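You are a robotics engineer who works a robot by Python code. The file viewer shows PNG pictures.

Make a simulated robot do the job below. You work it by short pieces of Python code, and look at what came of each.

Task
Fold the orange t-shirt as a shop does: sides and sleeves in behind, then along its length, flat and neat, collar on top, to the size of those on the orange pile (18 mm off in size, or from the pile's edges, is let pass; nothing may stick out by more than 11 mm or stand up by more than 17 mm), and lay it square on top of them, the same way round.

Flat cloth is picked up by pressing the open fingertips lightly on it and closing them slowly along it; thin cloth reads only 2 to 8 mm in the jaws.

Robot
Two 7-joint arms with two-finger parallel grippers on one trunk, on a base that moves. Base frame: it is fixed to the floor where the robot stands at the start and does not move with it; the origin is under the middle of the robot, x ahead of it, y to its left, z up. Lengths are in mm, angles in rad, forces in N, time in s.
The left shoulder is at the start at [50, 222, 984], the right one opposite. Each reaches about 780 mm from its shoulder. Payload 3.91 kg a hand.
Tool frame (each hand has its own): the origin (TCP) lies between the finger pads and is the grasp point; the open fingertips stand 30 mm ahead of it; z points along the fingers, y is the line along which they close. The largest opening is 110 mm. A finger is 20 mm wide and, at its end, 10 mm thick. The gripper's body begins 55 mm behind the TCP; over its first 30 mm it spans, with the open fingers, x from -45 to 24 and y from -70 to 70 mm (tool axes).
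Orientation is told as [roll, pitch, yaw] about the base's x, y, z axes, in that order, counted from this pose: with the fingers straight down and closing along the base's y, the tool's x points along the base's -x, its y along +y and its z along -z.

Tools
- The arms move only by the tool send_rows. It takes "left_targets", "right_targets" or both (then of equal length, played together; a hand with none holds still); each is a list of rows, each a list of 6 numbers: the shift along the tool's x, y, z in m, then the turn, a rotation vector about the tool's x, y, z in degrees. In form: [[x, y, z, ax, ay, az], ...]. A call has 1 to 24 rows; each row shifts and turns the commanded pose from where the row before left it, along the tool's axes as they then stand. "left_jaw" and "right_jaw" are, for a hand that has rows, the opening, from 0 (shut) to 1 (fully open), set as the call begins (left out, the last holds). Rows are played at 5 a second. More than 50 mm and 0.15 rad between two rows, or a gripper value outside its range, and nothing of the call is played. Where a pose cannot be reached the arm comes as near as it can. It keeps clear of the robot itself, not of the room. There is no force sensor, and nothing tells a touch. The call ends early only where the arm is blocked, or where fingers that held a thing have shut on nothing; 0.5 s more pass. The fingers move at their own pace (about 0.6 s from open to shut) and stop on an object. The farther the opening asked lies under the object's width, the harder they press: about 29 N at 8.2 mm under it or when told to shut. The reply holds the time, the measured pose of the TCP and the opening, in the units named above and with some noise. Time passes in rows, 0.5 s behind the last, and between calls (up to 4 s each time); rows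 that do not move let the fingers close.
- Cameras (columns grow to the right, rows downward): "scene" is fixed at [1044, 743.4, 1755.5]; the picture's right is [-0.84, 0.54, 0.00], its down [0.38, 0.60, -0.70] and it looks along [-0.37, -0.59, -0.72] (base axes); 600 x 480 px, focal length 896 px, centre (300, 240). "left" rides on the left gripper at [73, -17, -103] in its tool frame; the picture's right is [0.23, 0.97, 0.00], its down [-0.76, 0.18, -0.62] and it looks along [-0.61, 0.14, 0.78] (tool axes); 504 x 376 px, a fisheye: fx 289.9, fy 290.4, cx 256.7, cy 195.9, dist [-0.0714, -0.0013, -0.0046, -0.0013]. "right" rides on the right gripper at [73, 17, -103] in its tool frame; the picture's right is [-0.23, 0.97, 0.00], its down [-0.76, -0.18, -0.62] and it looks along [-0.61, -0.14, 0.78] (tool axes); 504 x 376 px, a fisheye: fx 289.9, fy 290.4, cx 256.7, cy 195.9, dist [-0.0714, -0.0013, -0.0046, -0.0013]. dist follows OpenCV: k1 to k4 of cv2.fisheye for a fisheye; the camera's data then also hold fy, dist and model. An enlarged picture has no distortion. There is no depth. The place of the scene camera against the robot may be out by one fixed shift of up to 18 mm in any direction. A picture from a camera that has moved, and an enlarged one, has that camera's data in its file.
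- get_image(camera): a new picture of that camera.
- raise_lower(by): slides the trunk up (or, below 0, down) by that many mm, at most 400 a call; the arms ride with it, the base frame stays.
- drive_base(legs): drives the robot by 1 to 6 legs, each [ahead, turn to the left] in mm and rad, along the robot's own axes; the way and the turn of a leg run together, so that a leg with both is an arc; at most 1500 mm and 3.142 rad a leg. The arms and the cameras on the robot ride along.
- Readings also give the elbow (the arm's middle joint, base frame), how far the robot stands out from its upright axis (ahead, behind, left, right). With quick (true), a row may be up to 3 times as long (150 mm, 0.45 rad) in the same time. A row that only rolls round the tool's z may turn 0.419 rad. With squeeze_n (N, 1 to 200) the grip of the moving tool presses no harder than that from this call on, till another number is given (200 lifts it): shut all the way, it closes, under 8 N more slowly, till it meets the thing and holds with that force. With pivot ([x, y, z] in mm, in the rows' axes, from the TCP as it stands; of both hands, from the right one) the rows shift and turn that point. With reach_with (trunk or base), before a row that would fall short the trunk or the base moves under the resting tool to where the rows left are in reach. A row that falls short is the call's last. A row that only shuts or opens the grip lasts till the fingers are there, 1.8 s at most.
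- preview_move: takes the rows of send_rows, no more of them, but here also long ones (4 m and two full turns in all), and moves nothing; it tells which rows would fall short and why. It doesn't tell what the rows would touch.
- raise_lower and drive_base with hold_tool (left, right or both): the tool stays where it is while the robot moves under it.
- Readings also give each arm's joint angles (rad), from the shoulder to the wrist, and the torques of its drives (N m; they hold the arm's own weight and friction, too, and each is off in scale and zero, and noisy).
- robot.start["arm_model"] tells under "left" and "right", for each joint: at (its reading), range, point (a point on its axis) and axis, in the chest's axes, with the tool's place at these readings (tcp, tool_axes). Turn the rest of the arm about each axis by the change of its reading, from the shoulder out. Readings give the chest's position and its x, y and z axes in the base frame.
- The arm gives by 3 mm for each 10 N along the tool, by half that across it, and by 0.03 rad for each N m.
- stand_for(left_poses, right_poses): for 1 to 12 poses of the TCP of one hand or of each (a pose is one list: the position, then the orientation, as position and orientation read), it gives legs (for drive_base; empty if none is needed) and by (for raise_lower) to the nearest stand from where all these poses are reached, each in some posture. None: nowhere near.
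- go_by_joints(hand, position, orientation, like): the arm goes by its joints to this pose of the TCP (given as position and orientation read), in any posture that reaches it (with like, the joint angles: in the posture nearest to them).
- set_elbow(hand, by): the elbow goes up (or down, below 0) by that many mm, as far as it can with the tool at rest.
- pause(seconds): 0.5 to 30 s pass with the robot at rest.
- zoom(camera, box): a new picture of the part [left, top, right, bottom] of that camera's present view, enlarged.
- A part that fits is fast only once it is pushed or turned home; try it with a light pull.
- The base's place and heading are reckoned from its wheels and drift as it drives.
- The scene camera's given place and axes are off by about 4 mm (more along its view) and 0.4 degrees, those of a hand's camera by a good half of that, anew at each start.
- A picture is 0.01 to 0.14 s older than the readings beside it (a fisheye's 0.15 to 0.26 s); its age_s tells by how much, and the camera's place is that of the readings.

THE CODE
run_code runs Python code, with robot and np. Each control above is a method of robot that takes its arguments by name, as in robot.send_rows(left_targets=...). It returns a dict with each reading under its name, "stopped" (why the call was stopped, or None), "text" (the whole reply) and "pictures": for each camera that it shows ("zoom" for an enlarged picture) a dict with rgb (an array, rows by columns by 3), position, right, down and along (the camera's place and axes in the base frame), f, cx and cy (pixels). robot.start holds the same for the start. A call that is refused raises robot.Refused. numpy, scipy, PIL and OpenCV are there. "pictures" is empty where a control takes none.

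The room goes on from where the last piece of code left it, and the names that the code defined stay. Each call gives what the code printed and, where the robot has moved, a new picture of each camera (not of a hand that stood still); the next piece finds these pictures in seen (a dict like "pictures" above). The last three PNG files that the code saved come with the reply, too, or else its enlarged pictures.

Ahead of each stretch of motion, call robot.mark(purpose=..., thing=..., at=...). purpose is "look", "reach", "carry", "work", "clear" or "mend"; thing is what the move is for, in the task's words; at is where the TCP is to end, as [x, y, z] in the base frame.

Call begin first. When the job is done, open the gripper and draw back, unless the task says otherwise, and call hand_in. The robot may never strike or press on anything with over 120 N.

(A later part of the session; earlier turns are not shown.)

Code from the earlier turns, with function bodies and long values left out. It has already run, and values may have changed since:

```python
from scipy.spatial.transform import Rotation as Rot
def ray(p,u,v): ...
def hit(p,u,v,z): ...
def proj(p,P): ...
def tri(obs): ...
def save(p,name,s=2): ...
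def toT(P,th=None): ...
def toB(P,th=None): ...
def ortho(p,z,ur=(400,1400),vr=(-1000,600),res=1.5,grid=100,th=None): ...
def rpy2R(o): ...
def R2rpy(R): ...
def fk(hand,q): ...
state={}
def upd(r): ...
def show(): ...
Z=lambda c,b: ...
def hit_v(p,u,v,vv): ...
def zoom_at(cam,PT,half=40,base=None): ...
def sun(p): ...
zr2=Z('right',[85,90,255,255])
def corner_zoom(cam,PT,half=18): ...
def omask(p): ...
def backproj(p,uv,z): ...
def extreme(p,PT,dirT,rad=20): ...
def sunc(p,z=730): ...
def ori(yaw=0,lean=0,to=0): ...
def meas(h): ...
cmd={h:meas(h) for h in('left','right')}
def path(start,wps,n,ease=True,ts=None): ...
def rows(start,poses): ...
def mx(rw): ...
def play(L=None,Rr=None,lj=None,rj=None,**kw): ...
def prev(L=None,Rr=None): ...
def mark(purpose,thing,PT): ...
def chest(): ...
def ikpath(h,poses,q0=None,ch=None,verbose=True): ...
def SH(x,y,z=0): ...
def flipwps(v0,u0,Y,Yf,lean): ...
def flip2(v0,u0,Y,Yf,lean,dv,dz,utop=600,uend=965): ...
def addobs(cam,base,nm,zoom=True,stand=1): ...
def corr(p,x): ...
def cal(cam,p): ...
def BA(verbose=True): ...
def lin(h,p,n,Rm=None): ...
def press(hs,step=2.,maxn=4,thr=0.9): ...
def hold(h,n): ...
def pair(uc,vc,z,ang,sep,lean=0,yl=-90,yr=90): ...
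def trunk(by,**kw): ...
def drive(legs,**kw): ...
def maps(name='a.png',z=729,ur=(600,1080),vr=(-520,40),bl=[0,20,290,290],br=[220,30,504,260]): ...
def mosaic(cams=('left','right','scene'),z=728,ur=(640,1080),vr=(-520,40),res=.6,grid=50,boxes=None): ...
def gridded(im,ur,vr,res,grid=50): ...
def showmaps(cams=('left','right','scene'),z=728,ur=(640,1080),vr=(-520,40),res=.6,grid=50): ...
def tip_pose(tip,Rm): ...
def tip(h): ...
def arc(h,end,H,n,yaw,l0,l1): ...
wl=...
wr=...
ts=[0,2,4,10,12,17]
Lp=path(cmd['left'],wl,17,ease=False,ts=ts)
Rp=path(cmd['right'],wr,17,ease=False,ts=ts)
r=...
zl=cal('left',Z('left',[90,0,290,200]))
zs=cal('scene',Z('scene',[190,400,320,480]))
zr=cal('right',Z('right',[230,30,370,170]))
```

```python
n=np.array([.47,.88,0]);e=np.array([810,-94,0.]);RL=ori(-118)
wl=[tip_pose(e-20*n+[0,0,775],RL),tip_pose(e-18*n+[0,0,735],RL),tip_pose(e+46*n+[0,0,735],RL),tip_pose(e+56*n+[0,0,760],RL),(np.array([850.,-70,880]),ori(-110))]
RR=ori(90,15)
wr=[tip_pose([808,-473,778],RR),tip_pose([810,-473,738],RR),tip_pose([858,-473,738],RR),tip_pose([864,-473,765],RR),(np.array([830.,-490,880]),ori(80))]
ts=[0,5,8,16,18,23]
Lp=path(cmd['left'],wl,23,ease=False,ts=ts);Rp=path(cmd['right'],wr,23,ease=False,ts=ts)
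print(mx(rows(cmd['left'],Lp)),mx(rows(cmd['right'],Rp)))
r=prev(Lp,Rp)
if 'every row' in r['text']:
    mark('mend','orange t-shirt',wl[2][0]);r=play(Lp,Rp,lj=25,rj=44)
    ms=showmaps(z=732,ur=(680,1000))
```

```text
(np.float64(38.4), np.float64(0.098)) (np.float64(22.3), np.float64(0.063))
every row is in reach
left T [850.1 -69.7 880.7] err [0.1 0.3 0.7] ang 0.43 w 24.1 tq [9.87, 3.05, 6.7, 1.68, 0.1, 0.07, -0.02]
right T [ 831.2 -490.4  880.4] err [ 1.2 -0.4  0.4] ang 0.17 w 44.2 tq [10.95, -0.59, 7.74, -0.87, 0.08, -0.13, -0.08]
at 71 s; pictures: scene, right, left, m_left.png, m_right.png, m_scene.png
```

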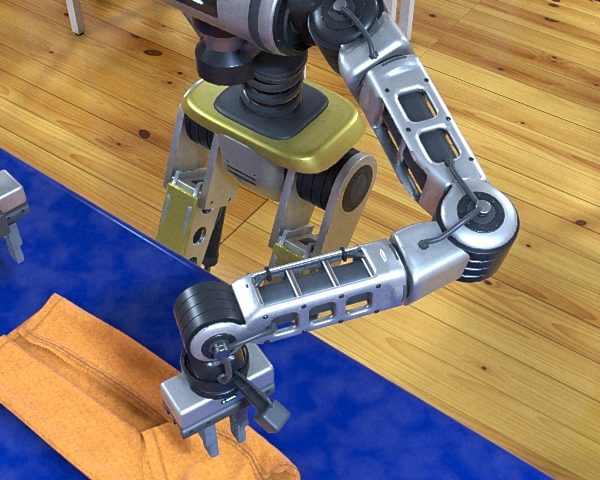

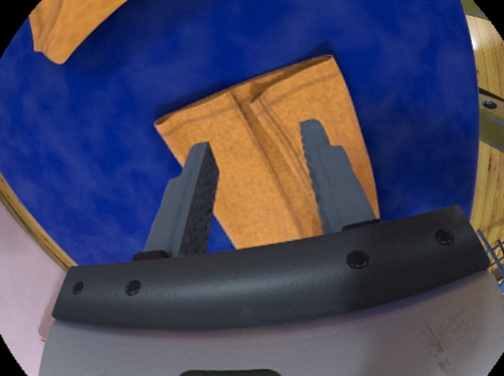

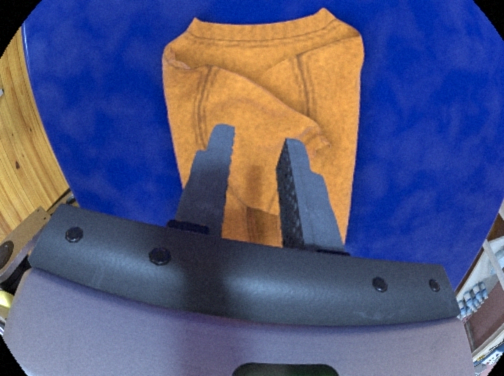

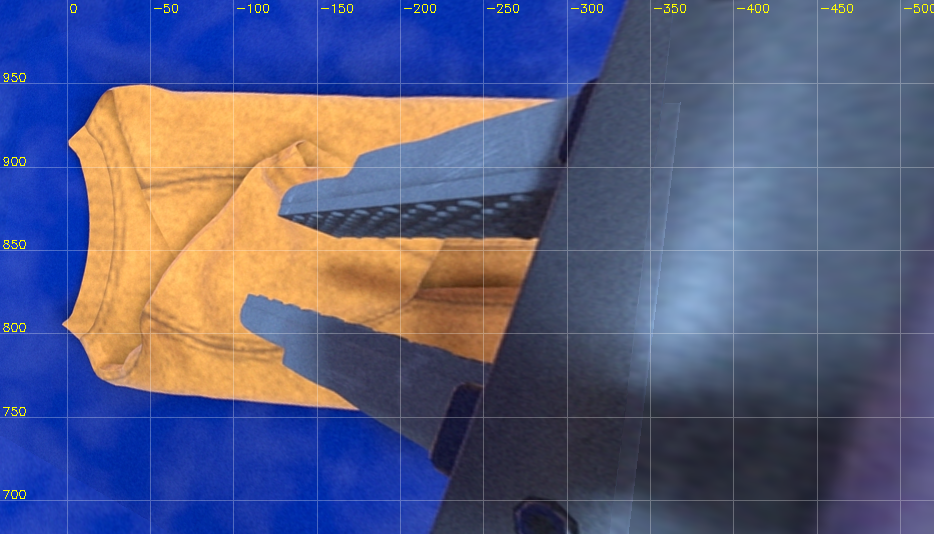

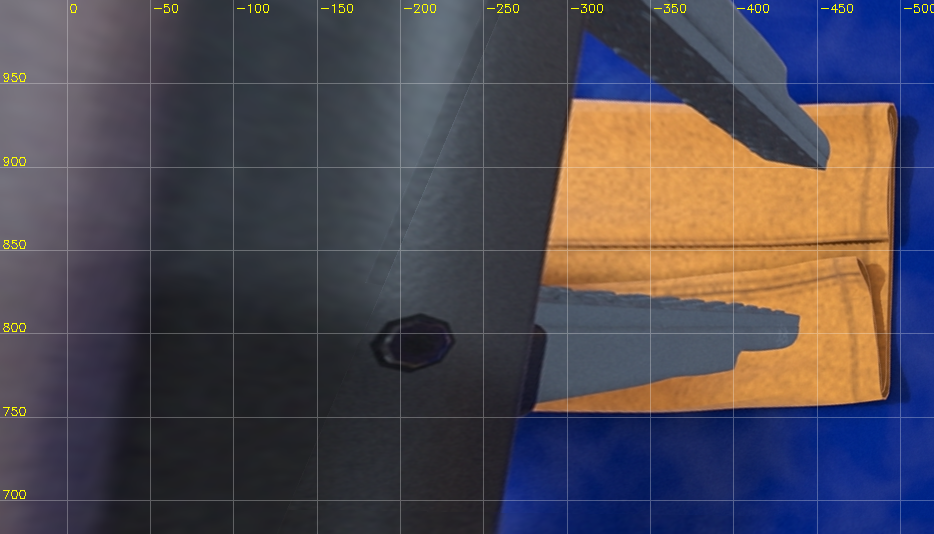

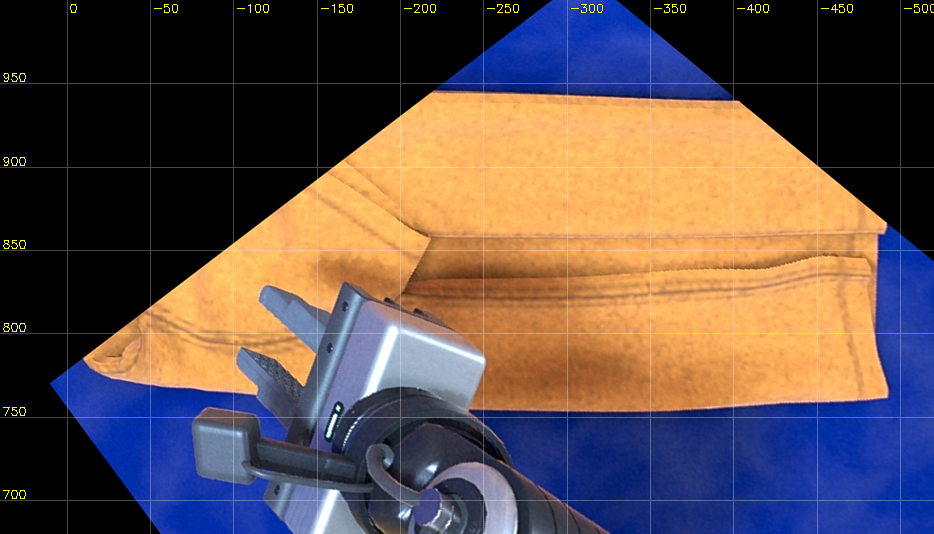

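```python
def edges(im,ur,vr,res,vs):
    m=omask({'rgb':im});out=[]
    for v in vs:
        c=int((vr[1]-v)/res);r=np.nonzero(m[:,c])[0]
        if len(r): out.append((v,round(ur[1]-r.max()*res,1),round(ur[1]-r.min()*res,1)))
    return out
UR,VR=(680,1000),(-520,40)
print('L',edges(ms[0],UR,VR,.6,[-30,-50,-100,-150]));print('R',edges(ms[1],UR,VR,.6,[-310,-350,-400,-450,-485]));print('S',edges(ms[2],UR,VR,.6,[-250,-300,-350,-400]))
m=omask({'rgb':ms[1]});print([(u,round(VR[1]-np.nonzero(m[int((UR[1]-u)/.6)])[0].max()*.6,1)) for u in (770,785,800,850,900,915,930)])
save(Z('right',[140,30,360,200]),'a.png',2);save(Z('left',[150,0,380,180]),'b.png',2)
c,C=chest();ch=(c-[0,0,100],C)
RLh=ori(-180);RRh=ori(0,20,0)
wl=[tip_pose([915,-480,800],RLh),tip_pose([915,-480,724],RLh),tip_pose([915,-560,930],ori(-180,8,-40)),tip_pose([915,-450,965],RLh),tip_pose([915,-220,750],ori(-180,20,-90))]
wr=[tip_pose([785,-480,800],RRh),tip_pose([785,-480,728],RRh),tip_pose([785,-560,930],RRh),tip_pose([785,-450,965],RRh),tip_pose([785,-220,750],Rot.from_euler('x',-20,degrees=True).as_matrix()@RRh)]
print(wl[-1][1][:,2],wr[-1][1][:,2])
_=ikpath('left',wl,ch=ch);_=ikpath('right',wr,ch=ch)
up=lambda w,dz:[(p+[0,0,dz],Rm) for p,Rm in w]
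_=prev([(cmd['left'][0]+[0,0,100],cmd['left'][1])]+up(wl,100),[(cmd['right'][0]+[0,0,100],cmd['right'][1])]+up(wr,100))
```

```text
L [(-30, np.float64(769.6), np.float64(947.8)), (-50, np.float64(766.0), np.float64(948.4)), (-100, np.float64(761.2), np.float64(944.2)), (-150, np.float64(757.0), np.float64(943.0))]
R [(-310, np.float64(753.4), np.float64(940.0)), (-350, np.float64(753.4), np.float64(938.2)), (-400, np.float64(755.8), np.float64(917.8)), (-450, np.float64(757.0), np.float64(937.0)), (-485, np.float64(760.0), np.float64(938.2))]
S [(-250, np.float64(754.6), np.float64(944.8)), (-300, np.float64(754.0), np.float64(943.0)), (-350, np.float64(753.4), np.float64(941.2)), (-400, np.float64(756.4), np.float64(940.0))]
[(770, np.float64(-493.4)), (785, np.float64(-493.4)), (800, np.float64(-494.0)), (850, np.float64(-495.2)), (900, np.float64(-496.4)), (915, np.float64(-497.0)), (930, np.float64(-497.6))]
[ 0.         -0.34202014 -0.93969262] [ 0.34202014 -0.3213938  -0.88302222]
left [ 915. -480.  830.] e 0.0 [ 1.38 -0.15 -1.34  0.89  1.26 -1.65 -2.13] elbow [ 747. -246. 1004.]
left [ 915. -480.  754.] e 0.0 [ 1.27 -0.18 -1.43  0.79  1.22 -1.5  -2.17] elbow [ 737. -254.  972.]
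left [ 912. -557.  960.] e 0.0 [ 1.69 -0.38 -1.33  0.63  1.43 -1.64 -2.13] elbow [ 727. -310. 1091.]
left [ 915. -450.  995.] e 0.0 [ 1.79 -0.07 -1.45  0.91  1.68 -1.79 -2.13] elbow [ 748. -223. 1121.]
left [ 915. -210.  778.] e 0.0 [ 1.28  0.78 -1.46  1.44  1.67 -1.25 -2.55] elbow [677.  15. 994.]
right [ 775. -480.  828.] e 0.0 [ 1.53  0.56 -1.72  2.23  1.09 -1.51  1.71] elbow [ 722. -766. 1041.]
right [ 775. -480.  756.] e 0.0 [ 1.39  0.53 -1.84  2.15  0.88 -1.41  1.74] elbow [ 720. -761. 1001.]
right [ 775. -560.  958.] e 0.0 [ 1.77  0.88 -1.45  2.32  1.51 -1.64  1.43] elbow [ 660. -842. 1099.]
right [ 775. -450.  993.] e 0.0 [ 1.87  0.45 -1.43  2.1   1.59 -1.69  1.65] elbow [ 724. -736. 1139.]
right [ 775. -210.  776.] e 41.0 [ 1.17 -0.39 -1.57  1.25  0.81 -1.8   1.49] elbow [ 706. -494.  951.]
right hand would fall short: row 6 (row 6: joint 2 at its end (1 is at the shoulder); short by 55.0 mm and 0.07 rad; no clear posture reaches the last pose from here; it does with the tool turned by [0.192, 0.489, 0.0] rad about the base axes; with reach_with the robot looks for a place from which the rows are in reach)
at 71 s; pictures: scene, a.png, b.png
```

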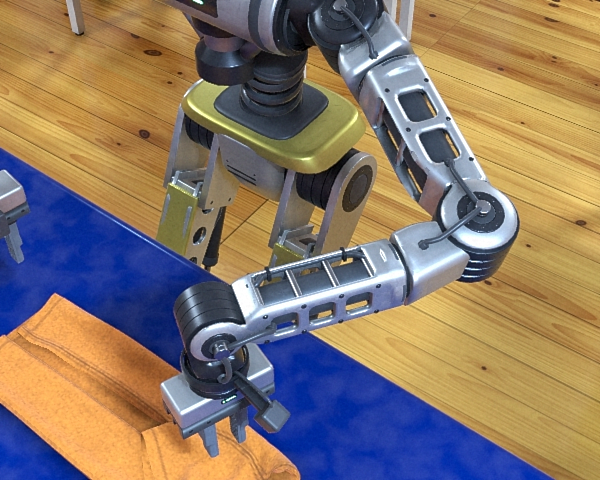

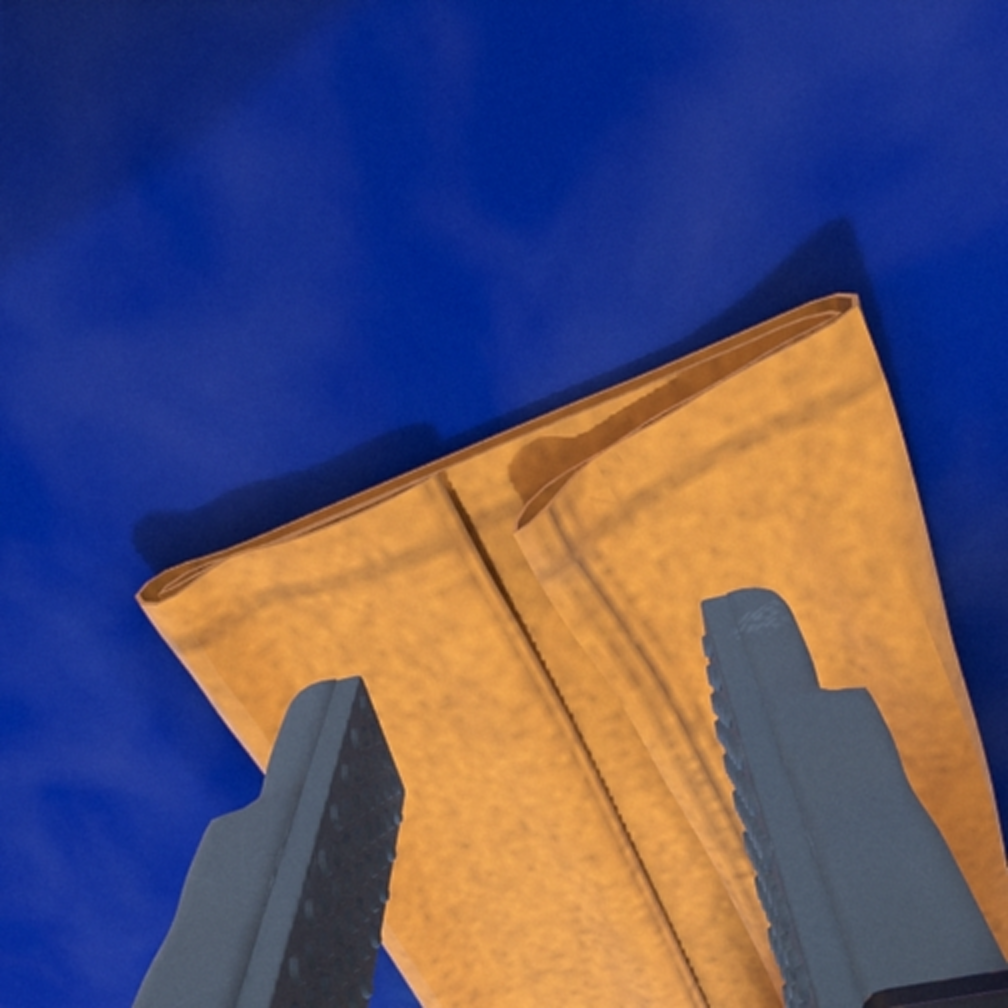

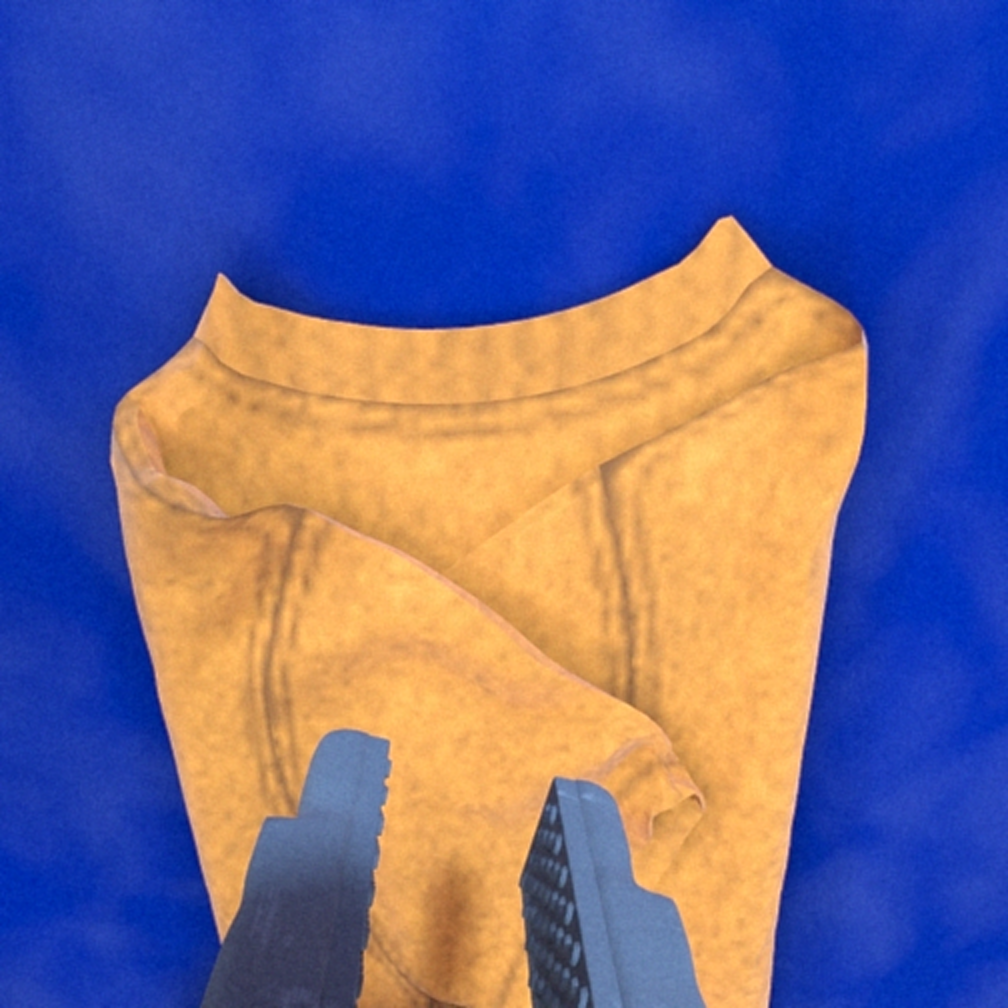

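```python
pr=cal('right',zr2)
UR2,VR2=(730,1040),(-850,-580)
ims=[]
for zz in (746,752):
    im=ortho(pr,zz,UR2,VR2,.5,0);m=omask({'rgb':im});ims.append(gridded(im,UR2,VR2,.5,20))
    print(zz,[(u,round(VR2[1]-np.nonzero(m[int((UR2[1]-u)/.5)])[0].min()*.5,1),round(VR2[1]-np.nonzero(m[int((UR2[1]-u)/.5)])[0].max()*.5,1)) for u in (790,820,850,986)])
save(np.hstack(ims),'a.png',1)
zp=cal('right',Z('right',[0,0,160,110]));save(zp,'b.png',2)
```

```text
746 [(790, np.float64(-616.5), np.float64(-814.5)), (820, np.float64(-617.5), np.float64(-814.0)), (850, np.float64(-617.5), np.float64(-811.5)), (986, np.float64(-607.5), np.float64(-808.5))]
752 [(790, np.float64(-615.0), np.float64(-810.0)), (820, np.float64(-615.5), np.float64(-809.0)), (850, np.float64(-615.5), np.float64(-806.5)), (986, np.float64(-609.5), np.float64(-803.5))]
at 71 s; pictures: a.png, b.png
```

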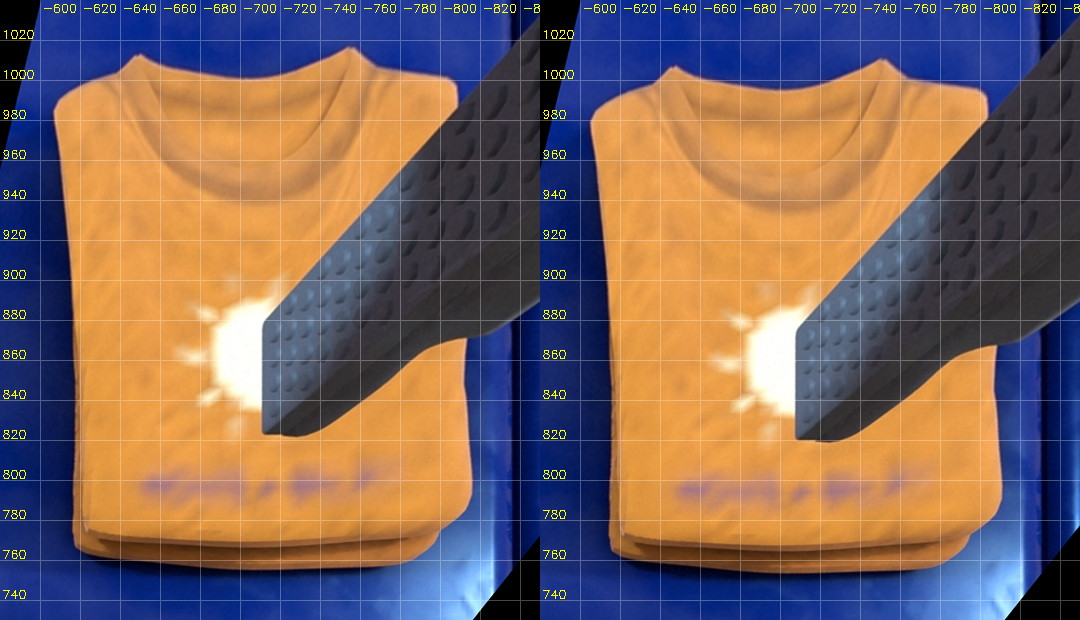

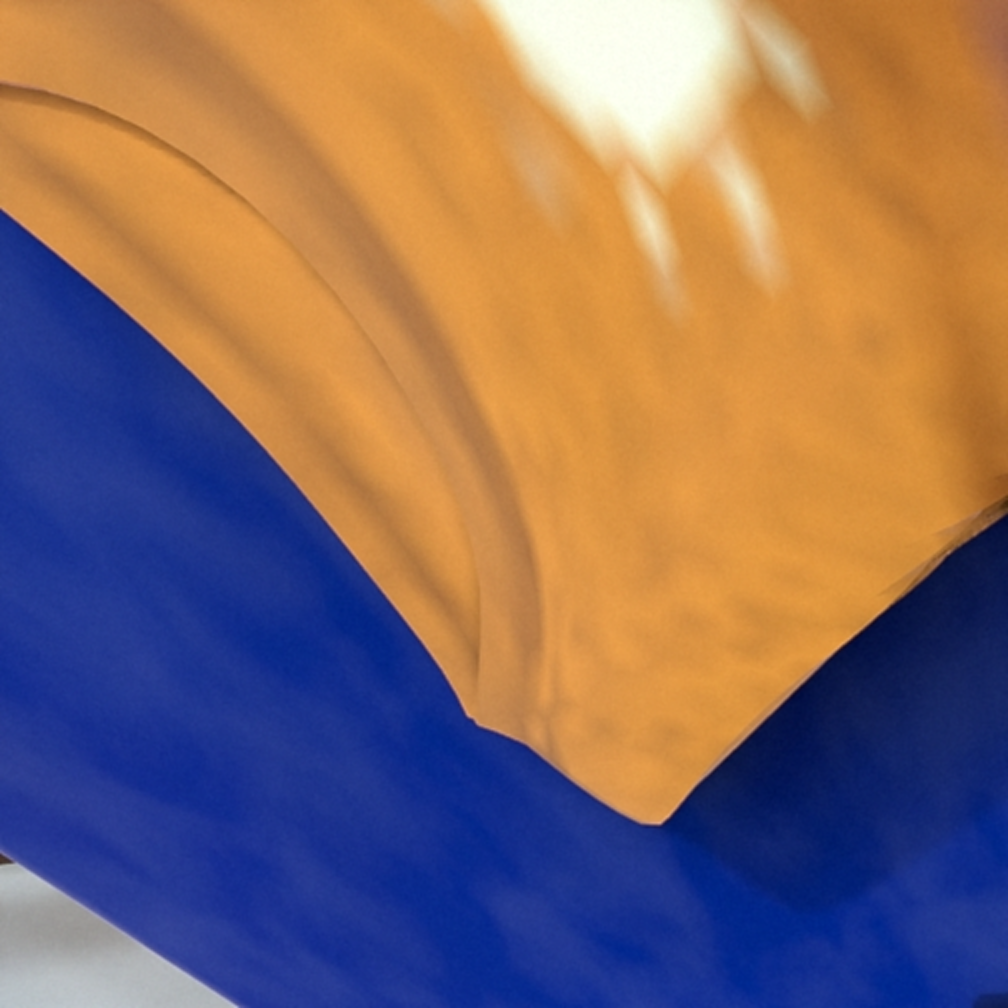

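```python
Lp=path(cmd['left'],[(np.array([805.,-68,880]),ori(-180))],11);Rp=path(cmd['right'],[(np.array([798.,-420,880]),ori(0))],11)
print(mx(rows(cmd['left'],Lp)),mx(rows(cmd['right'],Rp)))
r=prev(Lp,Rp)
assert 'every row' in r['text']
mark('mend','orange t-shirt',[805,-68,760.5])
r=play(Lp,Rp,lj=14,rj=80)
trunk(-100)
r=play(lin('left',[805,-68,760.5],4),lin('right',[798,-420,760.5],4))
```

```text
(np.float64(5.1), np.float64(0.139)) (np.float64(8.8), np.float64(0.159))
every row is in reach
Traceback (most recent call last):
  File "code48", line 7, in <module>
    r=play(Lp,Rp,lj=14,rj=80)
  File "code15", line 38, in play
    r=upd(robot.send_rows(**a))
          ~~~~~~~~~~~~~~~^^^^^
Refused: row 5 steps farther than a row can; nothing moved
at 71 s; pictures: scene
```

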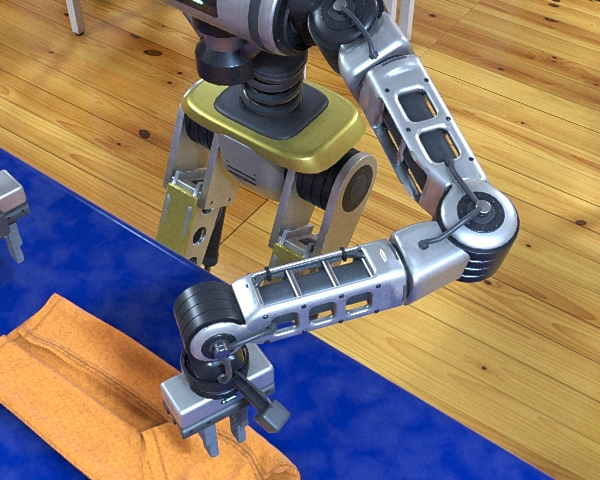

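```python
Lp=path(cmd['left'],[(np.array([805.,-68,880]),ori(-180))],13);Rp=path(cmd['right'],[(np.array([798.,-420,880]),ori(0))],13)
mark('mend','orange t-shirt',[805,-68,760.5])
r=play(Lp,Rp,lj=14,rj=80)
trunk(-100)
r=play(lin('left',[805,-68,760.5],4),lin('right',[798,-420,760.5],4))
save(Z('left',[140,40,380,230]),'a.png',1.6);save(Z('right',[100,30,420,250]),'b.png',1.6)
```

```text
left T [805.3 -67.3 880.3] err [0.3 0.7 0.3] ang 0.28 w 13.2 tq [9.05, 3.63, 5.88, 1.71, 0.05, -0.03, 0.1]
right T [ 798.8 -419.6  880.4] err [0.8 0.4 0.4] ang 0.22 w 80.2 tq [11.48, 0.6, 7.9, -0.31, -0.11, 0.0, -0.05]
left [805.8 -67.7 780.9] [0.8 0.3 0.9] 13.2
right [ 799.9 -420.3  780.7] [ 1.9 -0.3  0.7] 80.2
left T [805.6 -67.7 760.6] err [0.6 0.3 0.1] ang 0.18 w 13.2 tq [8.58, 3.46, 6.2, 1.54, 0.02, 0.09, 0.05]
right T [ 799.5 -419.9  760.4] err [ 1.5  0.1 -0.1] ang 0.28 w 80.2 tq [11.27, -0.32, 7.98, -0.34, -0.08, 0.04, -0.01]
at 77 s; pictures: scene, right, left, a.png, b.png
```

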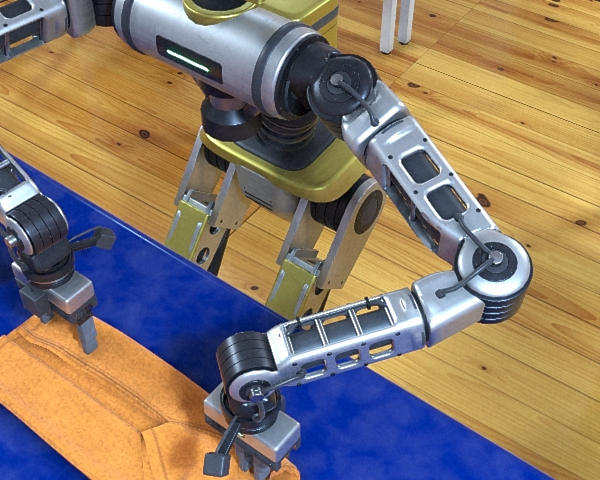

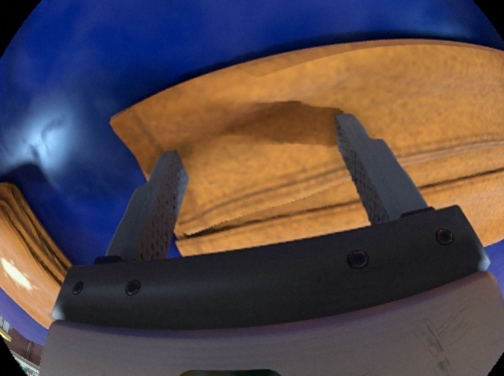

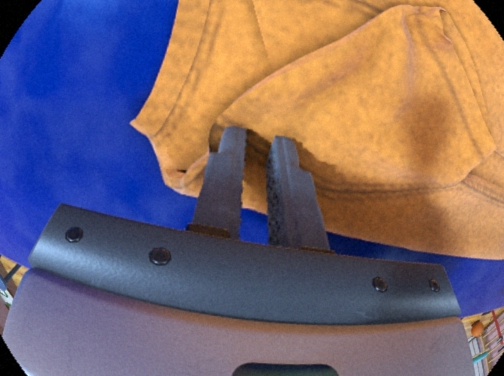

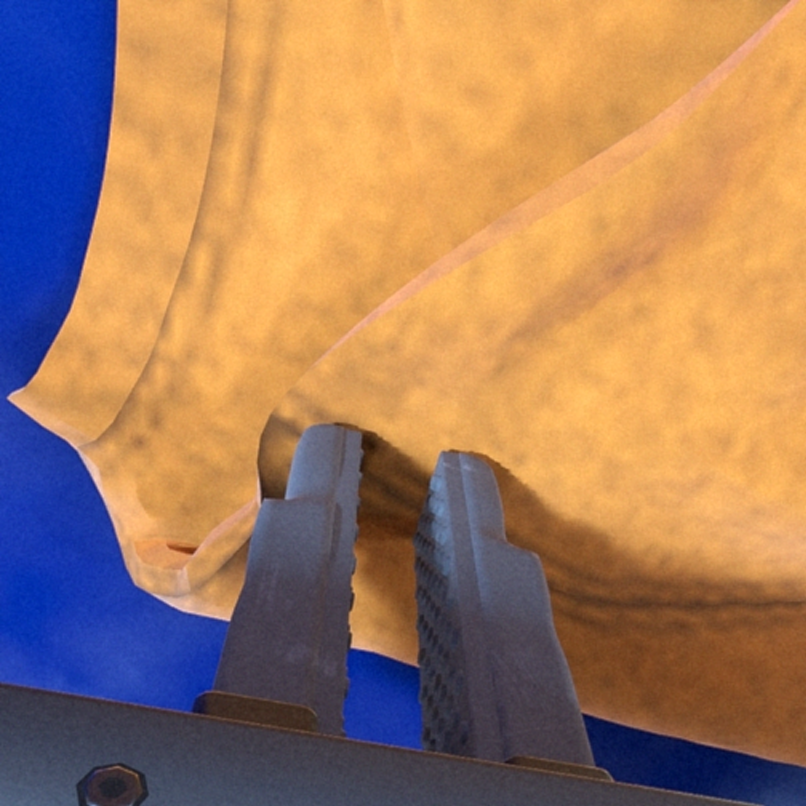

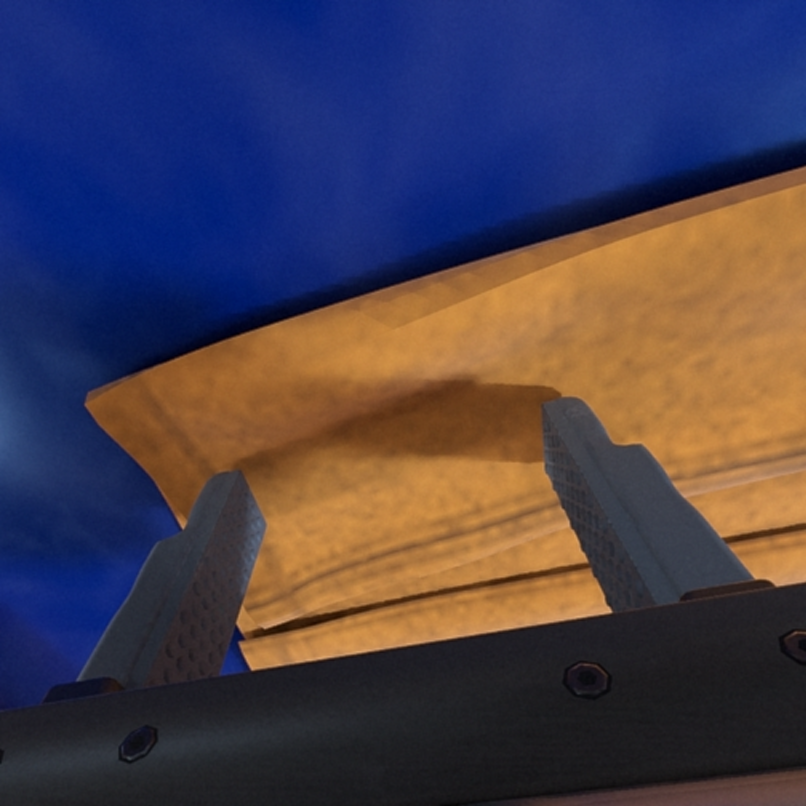

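```python
def nearedge():
    out={}
    m=mosaic(('left','right','scene'),730,UR,VR,.6)
    print('L',[(a,float(b)) for a,b,c in edges(m[0],UR,VR,.6,[-30,-50,-150,-200,-250])]);print('R',[(a,float(b)) for a,b,c in edges(m[1],UR,VR,.6,[-250,-300,-350,-400,-450,-485])]);print('S',[(a,float(b),float(c)) for a,b,c in edges(m[2],UR,VR,.6,[-230,-250,-300,-350,-400])])
    return m
m0=nearedge()
r=play(lin('left',[790,-68,760.3],4),lin('right',[783,-420,760.3],4))
m1=nearedge()
for i,c in enumerate(('left','right','scene')): save(np.vstack([gridded(m0[i],UR,VR,.6),gridded(m1[i],UR,VR,.6)]),'m_'+c+'.png',1)
```

```text
L [(-30, 767.2), (-50, 734.2), (-150, 753.4), (-200, 749.8), (-250, 747.4)]
R [(-250, 755.2), (-300, 754.6), (-350, 755.2), (-400, 756.4), (-450, 758.2), (-485, 761.8)]
S [(-230, 754.6, 944.8), (-250, 754.0, 944.2), (-300, 753.4, 942.4), (-350, 752.8, 940.6), (-400, 755.8, 939.4)]
left T [790.8 -67.6 760.9] err [0.8 0.4 0.6] ang 0.29 w 13.2 tq [8.03, 4.03, 5.91, 1.26, 0.09, 0.05, -0.07]
right T [ 784.9 -419.9  760.8] err [1.9 0.1 0.5] ang 0.3 w 80.2 tq [11.38, -0.7, 7.97, 0.05, 0.02, -0.14, 0.0]
L [(-30, 758.2), (-50, 719.2), (-150, 749.8), (-200, 748.0), (-250, 745.6)]
R [(-250, 752.8), (-300, 751.0), (-350, 750.4), (-400, 751.6), (-450, 751.6), (-485, 753.4)]
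S [(-230, 752.8, 944.2), (-250, 751.6, 944.2), (-300, 750.4, 942.4), (-350, 749.2, 940.6), (-400, 782.8, 939.4)]
at 78 s; pictures: scene, right, left, m_left.png, m_right.png, m_scene.png
```

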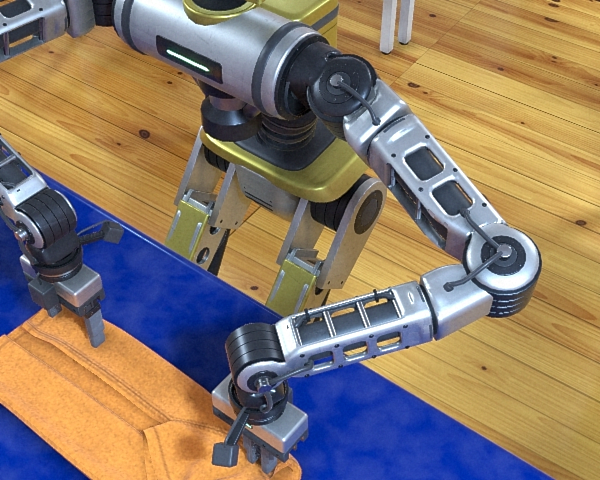

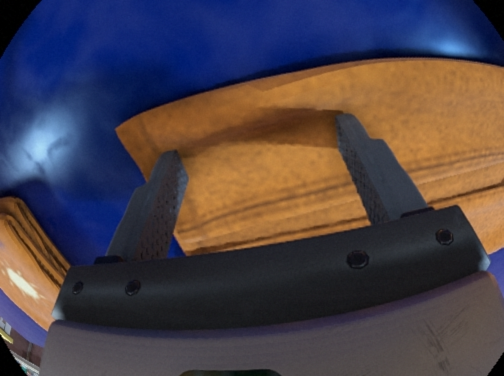

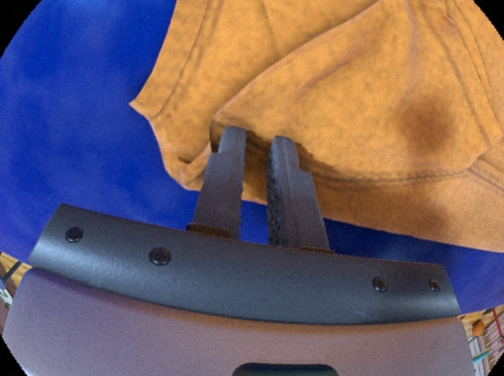

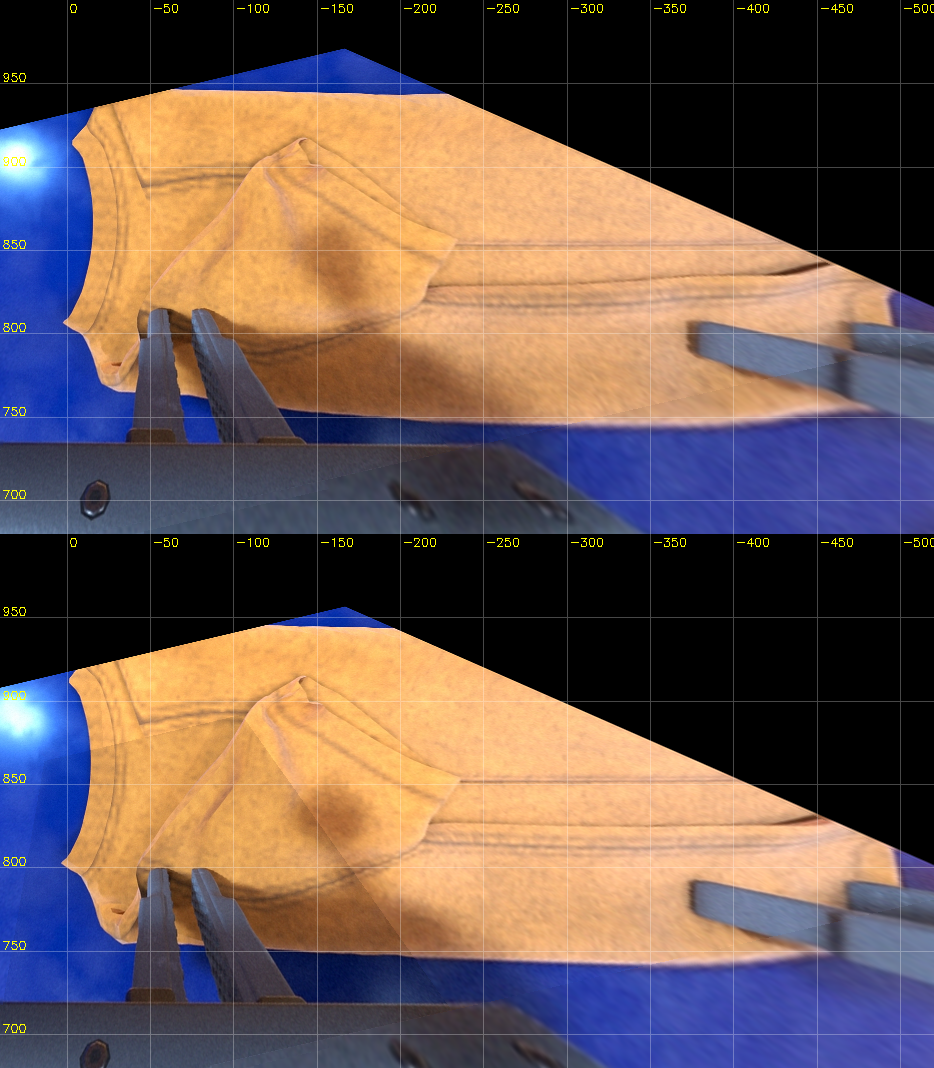

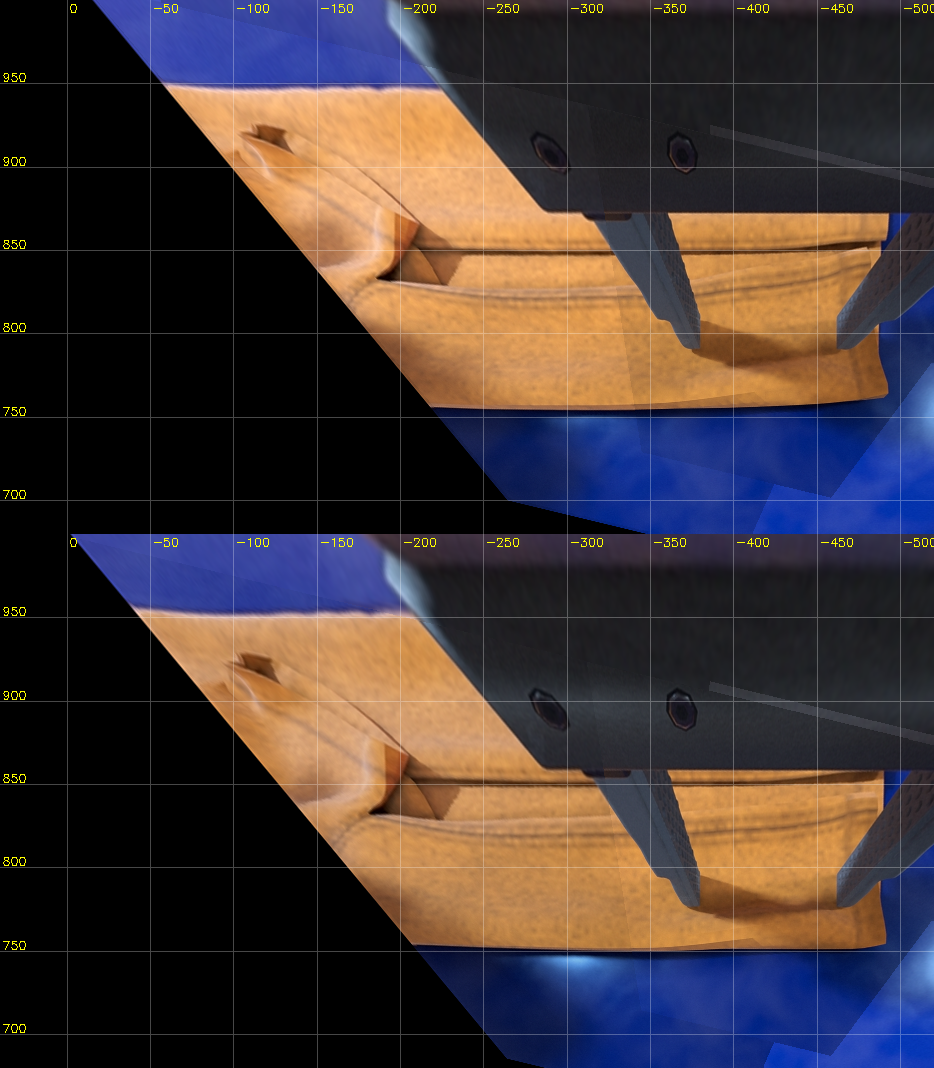

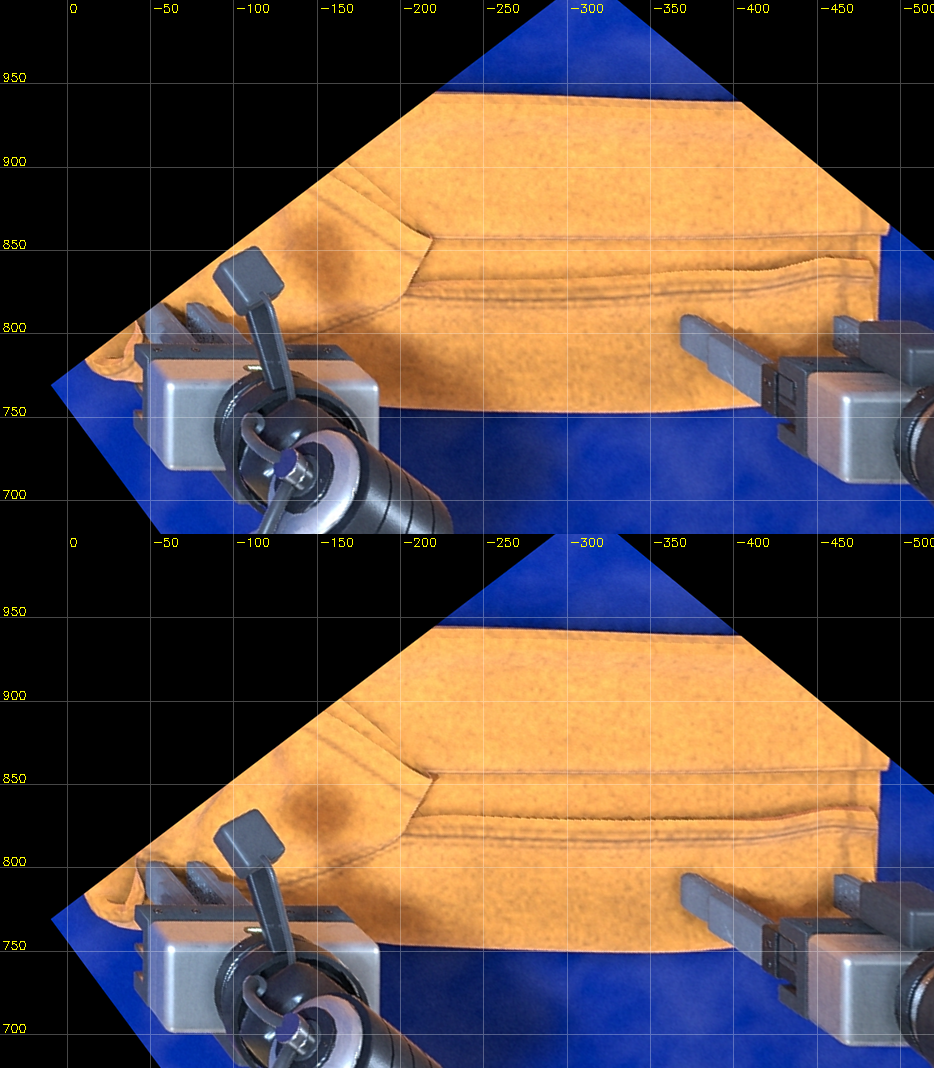

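```python
RLh=ori(-180);RRh=ori(0,20,0)
wl=[(np.array([778.,-68,760.5]),ori(-180)),(np.array([778.,-68,790]),ori(-180)),(np.array([840.,-170,870]),ori(-180))]
wr=[(np.array([769.,-420,760.3]),ori(0)),(np.array([769.,-420,790]),ori(0)),tip_pose([778,-470,810],RRh)]
ts=[0,4,7,13]
Lp=path(cmd['left'],wl,13,ease=False,ts=ts);Rp=path(cmd['right'],wr,13,ease=False,ts=ts)
print(mx(rows(cmd['left'],Lp)),mx(rows(cmd['right'],Rp)))
r=prev(Lp,Rp);assert 'every row' in r['text']
r=play(Lp,Rp)
ms=showmaps(z=731,ur=UR)
print('L',edges(ms[0],UR,VR,.6,[-30,-50,-100,-150,-250,-300]));print('R',edges(ms[1],UR,VR,.6,[-310,-350,-400,-450,-485]));print('S',edges(ms[2],UR,VR,.6,[-250,-300,-350,-400]))
```

```text
(np.float64(35.3), np.float64(0.0)) (np.float64(15.1), np.float64(0.058))
every row is in reach
left T [ 840.6 -170.   870.4] err [ 0.6 -0.   0.4] ang 0.06 w 13.2 tq [11.33, 1.82, 6.22, 1.23, -0.06, 0.1, -0.05]
right T [ 769.1 -470.   838.2] err [1.3 0.  0. ] ang 0.15 w 80.2 tq [9.57, -0.52, 6.93, -0.94, -0.28, -0.23, -0.03]
L [(-30, np.float64(751.6), np.float64(943.0)), (-50, np.float64(754.0), np.float64(943.0)), (-100, np.float64(751.0), np.float64(942.4)), (-150, np.float64(789.4), np.float64(941.2)), (-250, np.float64(755.2), np.float64(940.6)), (-300, np.float64(744.4), np.float64(939.4))]
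R [(-310, np.float64(746.2), np.float64(947.2)), (-350, np.float64(745.0), np.float64(905.8)), (-400, np.float64(746.2), np.float64(944.8)), (-450, np.float64(748.0), np.float64(944.8)), (-485, np.float64(747.4), np.float64(943.6))]
S [(-250, np.float64(756.4), np.float64(943.6)), (-300, np.float64(777.4), np.float64(942.4)), (-350, np.float64(752.2), np.float64(940.6)), (-400, np.float64(745.0), np.float64(939.4))]
at 81 s; pictures: scene, right, left, m_left.png, m_right.png, m_scene.png
```

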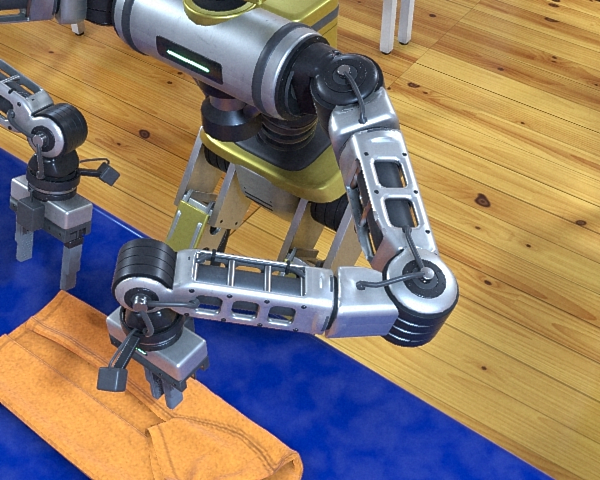

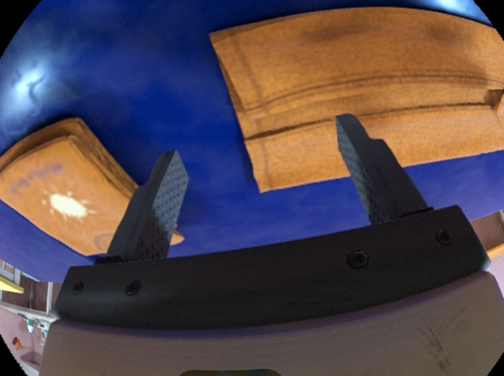

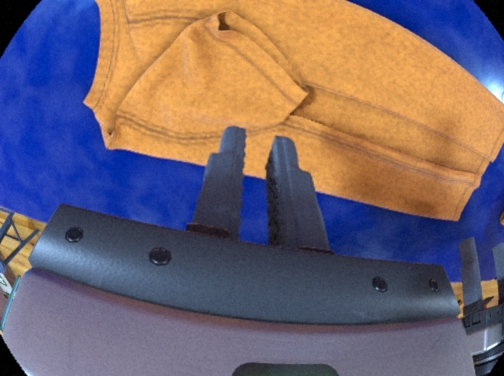

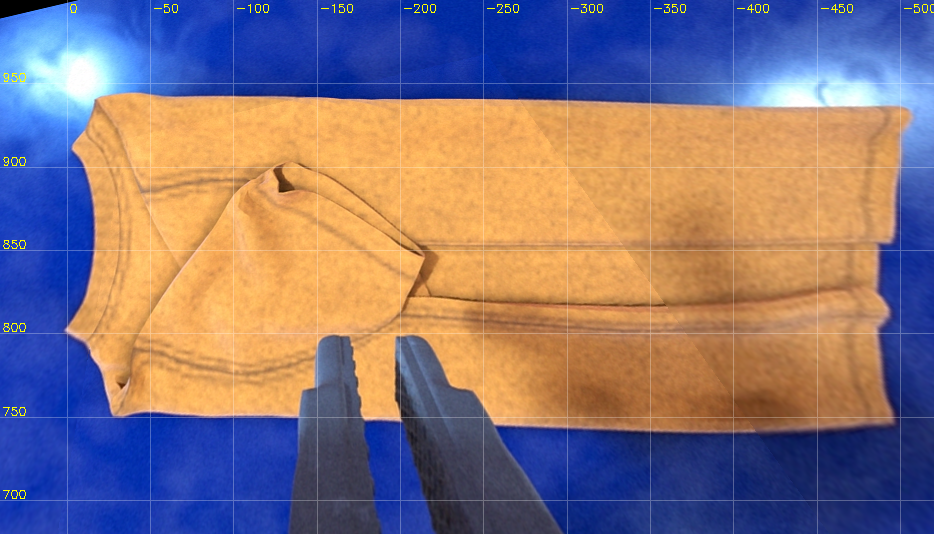

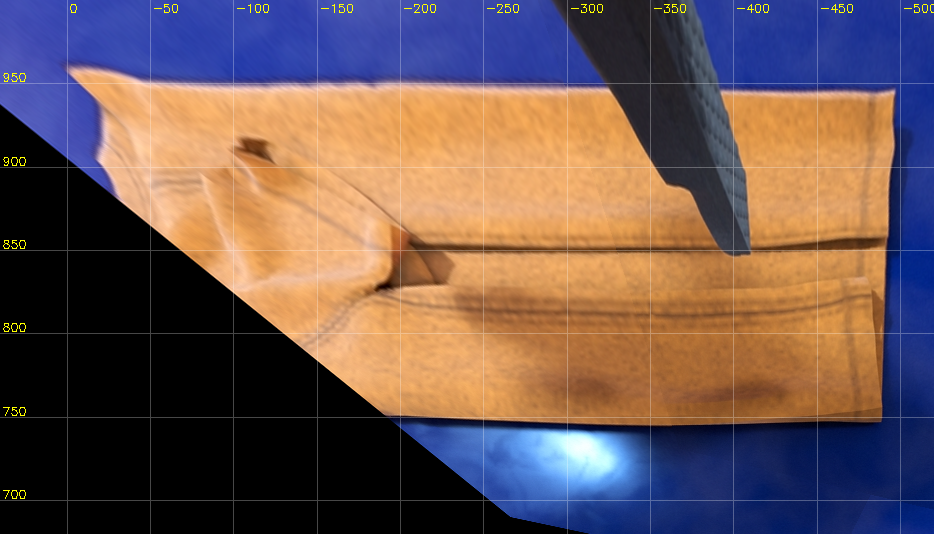

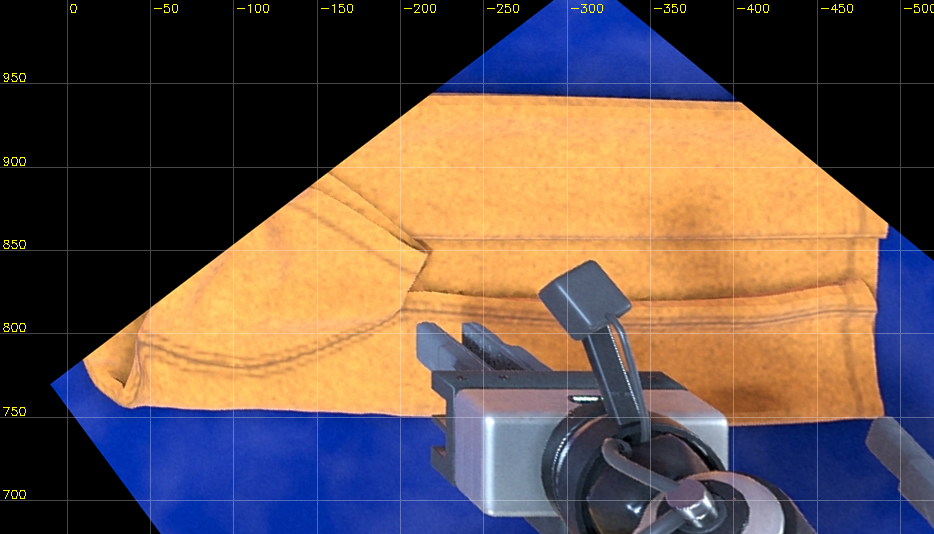

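```python
def rotU(deg,Rm): return Rot.from_euler('x',deg,degrees=True).as_matrix()@Rm   # + : fingers point to the left (+v)
for uR,uL,lr in [(778,907,0),(778,907,8),(772,912,0),(772,912,8),(772,912,14)]:
    RLh=ori(-180);RRh=ori(0,lr,0)
    wl=[tip_pose([uL,-400,810],RLh),tip_pose([uL,-476,760],RLh),tip_pose([uL,-476,724],RLh)]
    wr=[tip_pose([uR,-472,790],RRh),tip_pose([uR,-472,760],RRh),tip_pose([uR,-472,724],RRh)]
    r=robot.preview_move(left_targets=rows(cmd['left'],wl),right_targets=rows(cmd['right'],wr));print(uR,uL,lr,r['text'][:260])
```

```text
778 907 0 every row is in reach
778 907 8 every row is in reach
772 912 0 every row is in reach
772 912 8 every row is in reach
772 912 14 every row is in reach
at 81 s; pictures: scene
```

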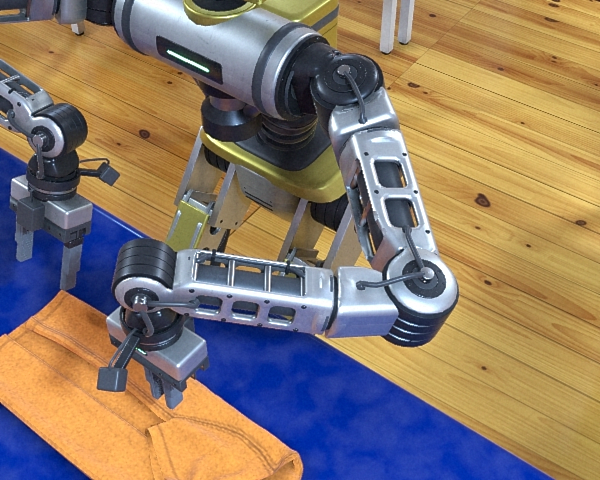

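```python
RLh=ori(-180)
for uR in (790,805,820,860):
    RRh=ori(0)
    wl=[tip_pose([907,-400,810],RLh),tip_pose([907,-476,760],RLh),tip_pose([907,-476,724],RLh)]
    wr=[tip_pose([uR,-472,790],RRh),tip_pose([uR,-472,760],RRh),tip_pose([uR,-472,724],RRh)]
    r=robot.preview_move(left_targets=rows(cmd['left'],wl),right_targets=rows(cmd['right'],wr));print(uR,r['text'][:300])
def segs(h,q,ch=None):
    c,C=ch or chest();t,Rm,p=fk(h,q);P=[C@x+c for x in (p[1],p[3],p[5],t)];return P
def sd(a,b,c,d):
    s=np.linspace(0,1,25)[:,None];A=a+(b-a)*s;B=c+(d-c)*s;return np.linalg.norm(A[:,None]-B[None],axis=2).min()
def clear(ql,qr,ch=None):
    A=segs('left',ql,ch);B=segs('right',qr,ch)
    return [int(min(sd(A[i],A[i+1],B[j],B[j+1]) for j in range(3))) for i in range(3)]
for lr in (0,10,20):
    ql=ikpath('left',[tip_pose([907,-476,724],RLh)],verbose=False)[0][0];qr=ikpath('right',[tip_pose([776,-472,724],ori(0,lr,0))],verbose=False)[0][0]
    print(lr,clear(ql,qr),np.round(segs('left',ql)[1]))
print(state['left_elbow'],toT(state['left_elbow']))
```

```text
790 every row is in reach
805 every row is in reach
820 every row is in reach
860 left hand would fall short: row 2, 3 (row 2: the arm would meet the other arm; short by 71.0 mm and 0.0 rad; another posture of the arm reaches the last pose; with reach_with the robot looks for a place from which the rows are in reach)
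right hand would fall short: row 2, 3 (row 2: the arm would mee
0 [232, 103, 130] [ 738. -243.  963.]
10 [230, 134, 136] [ 738. -243.  963.]
20 [234, 163, 141] [ 738. -243.  963.]
[598.0, 264.0, 1000.0] [ 652.41546702   40.67011677 1000.        ]
at 81 s; pictures: scene
```

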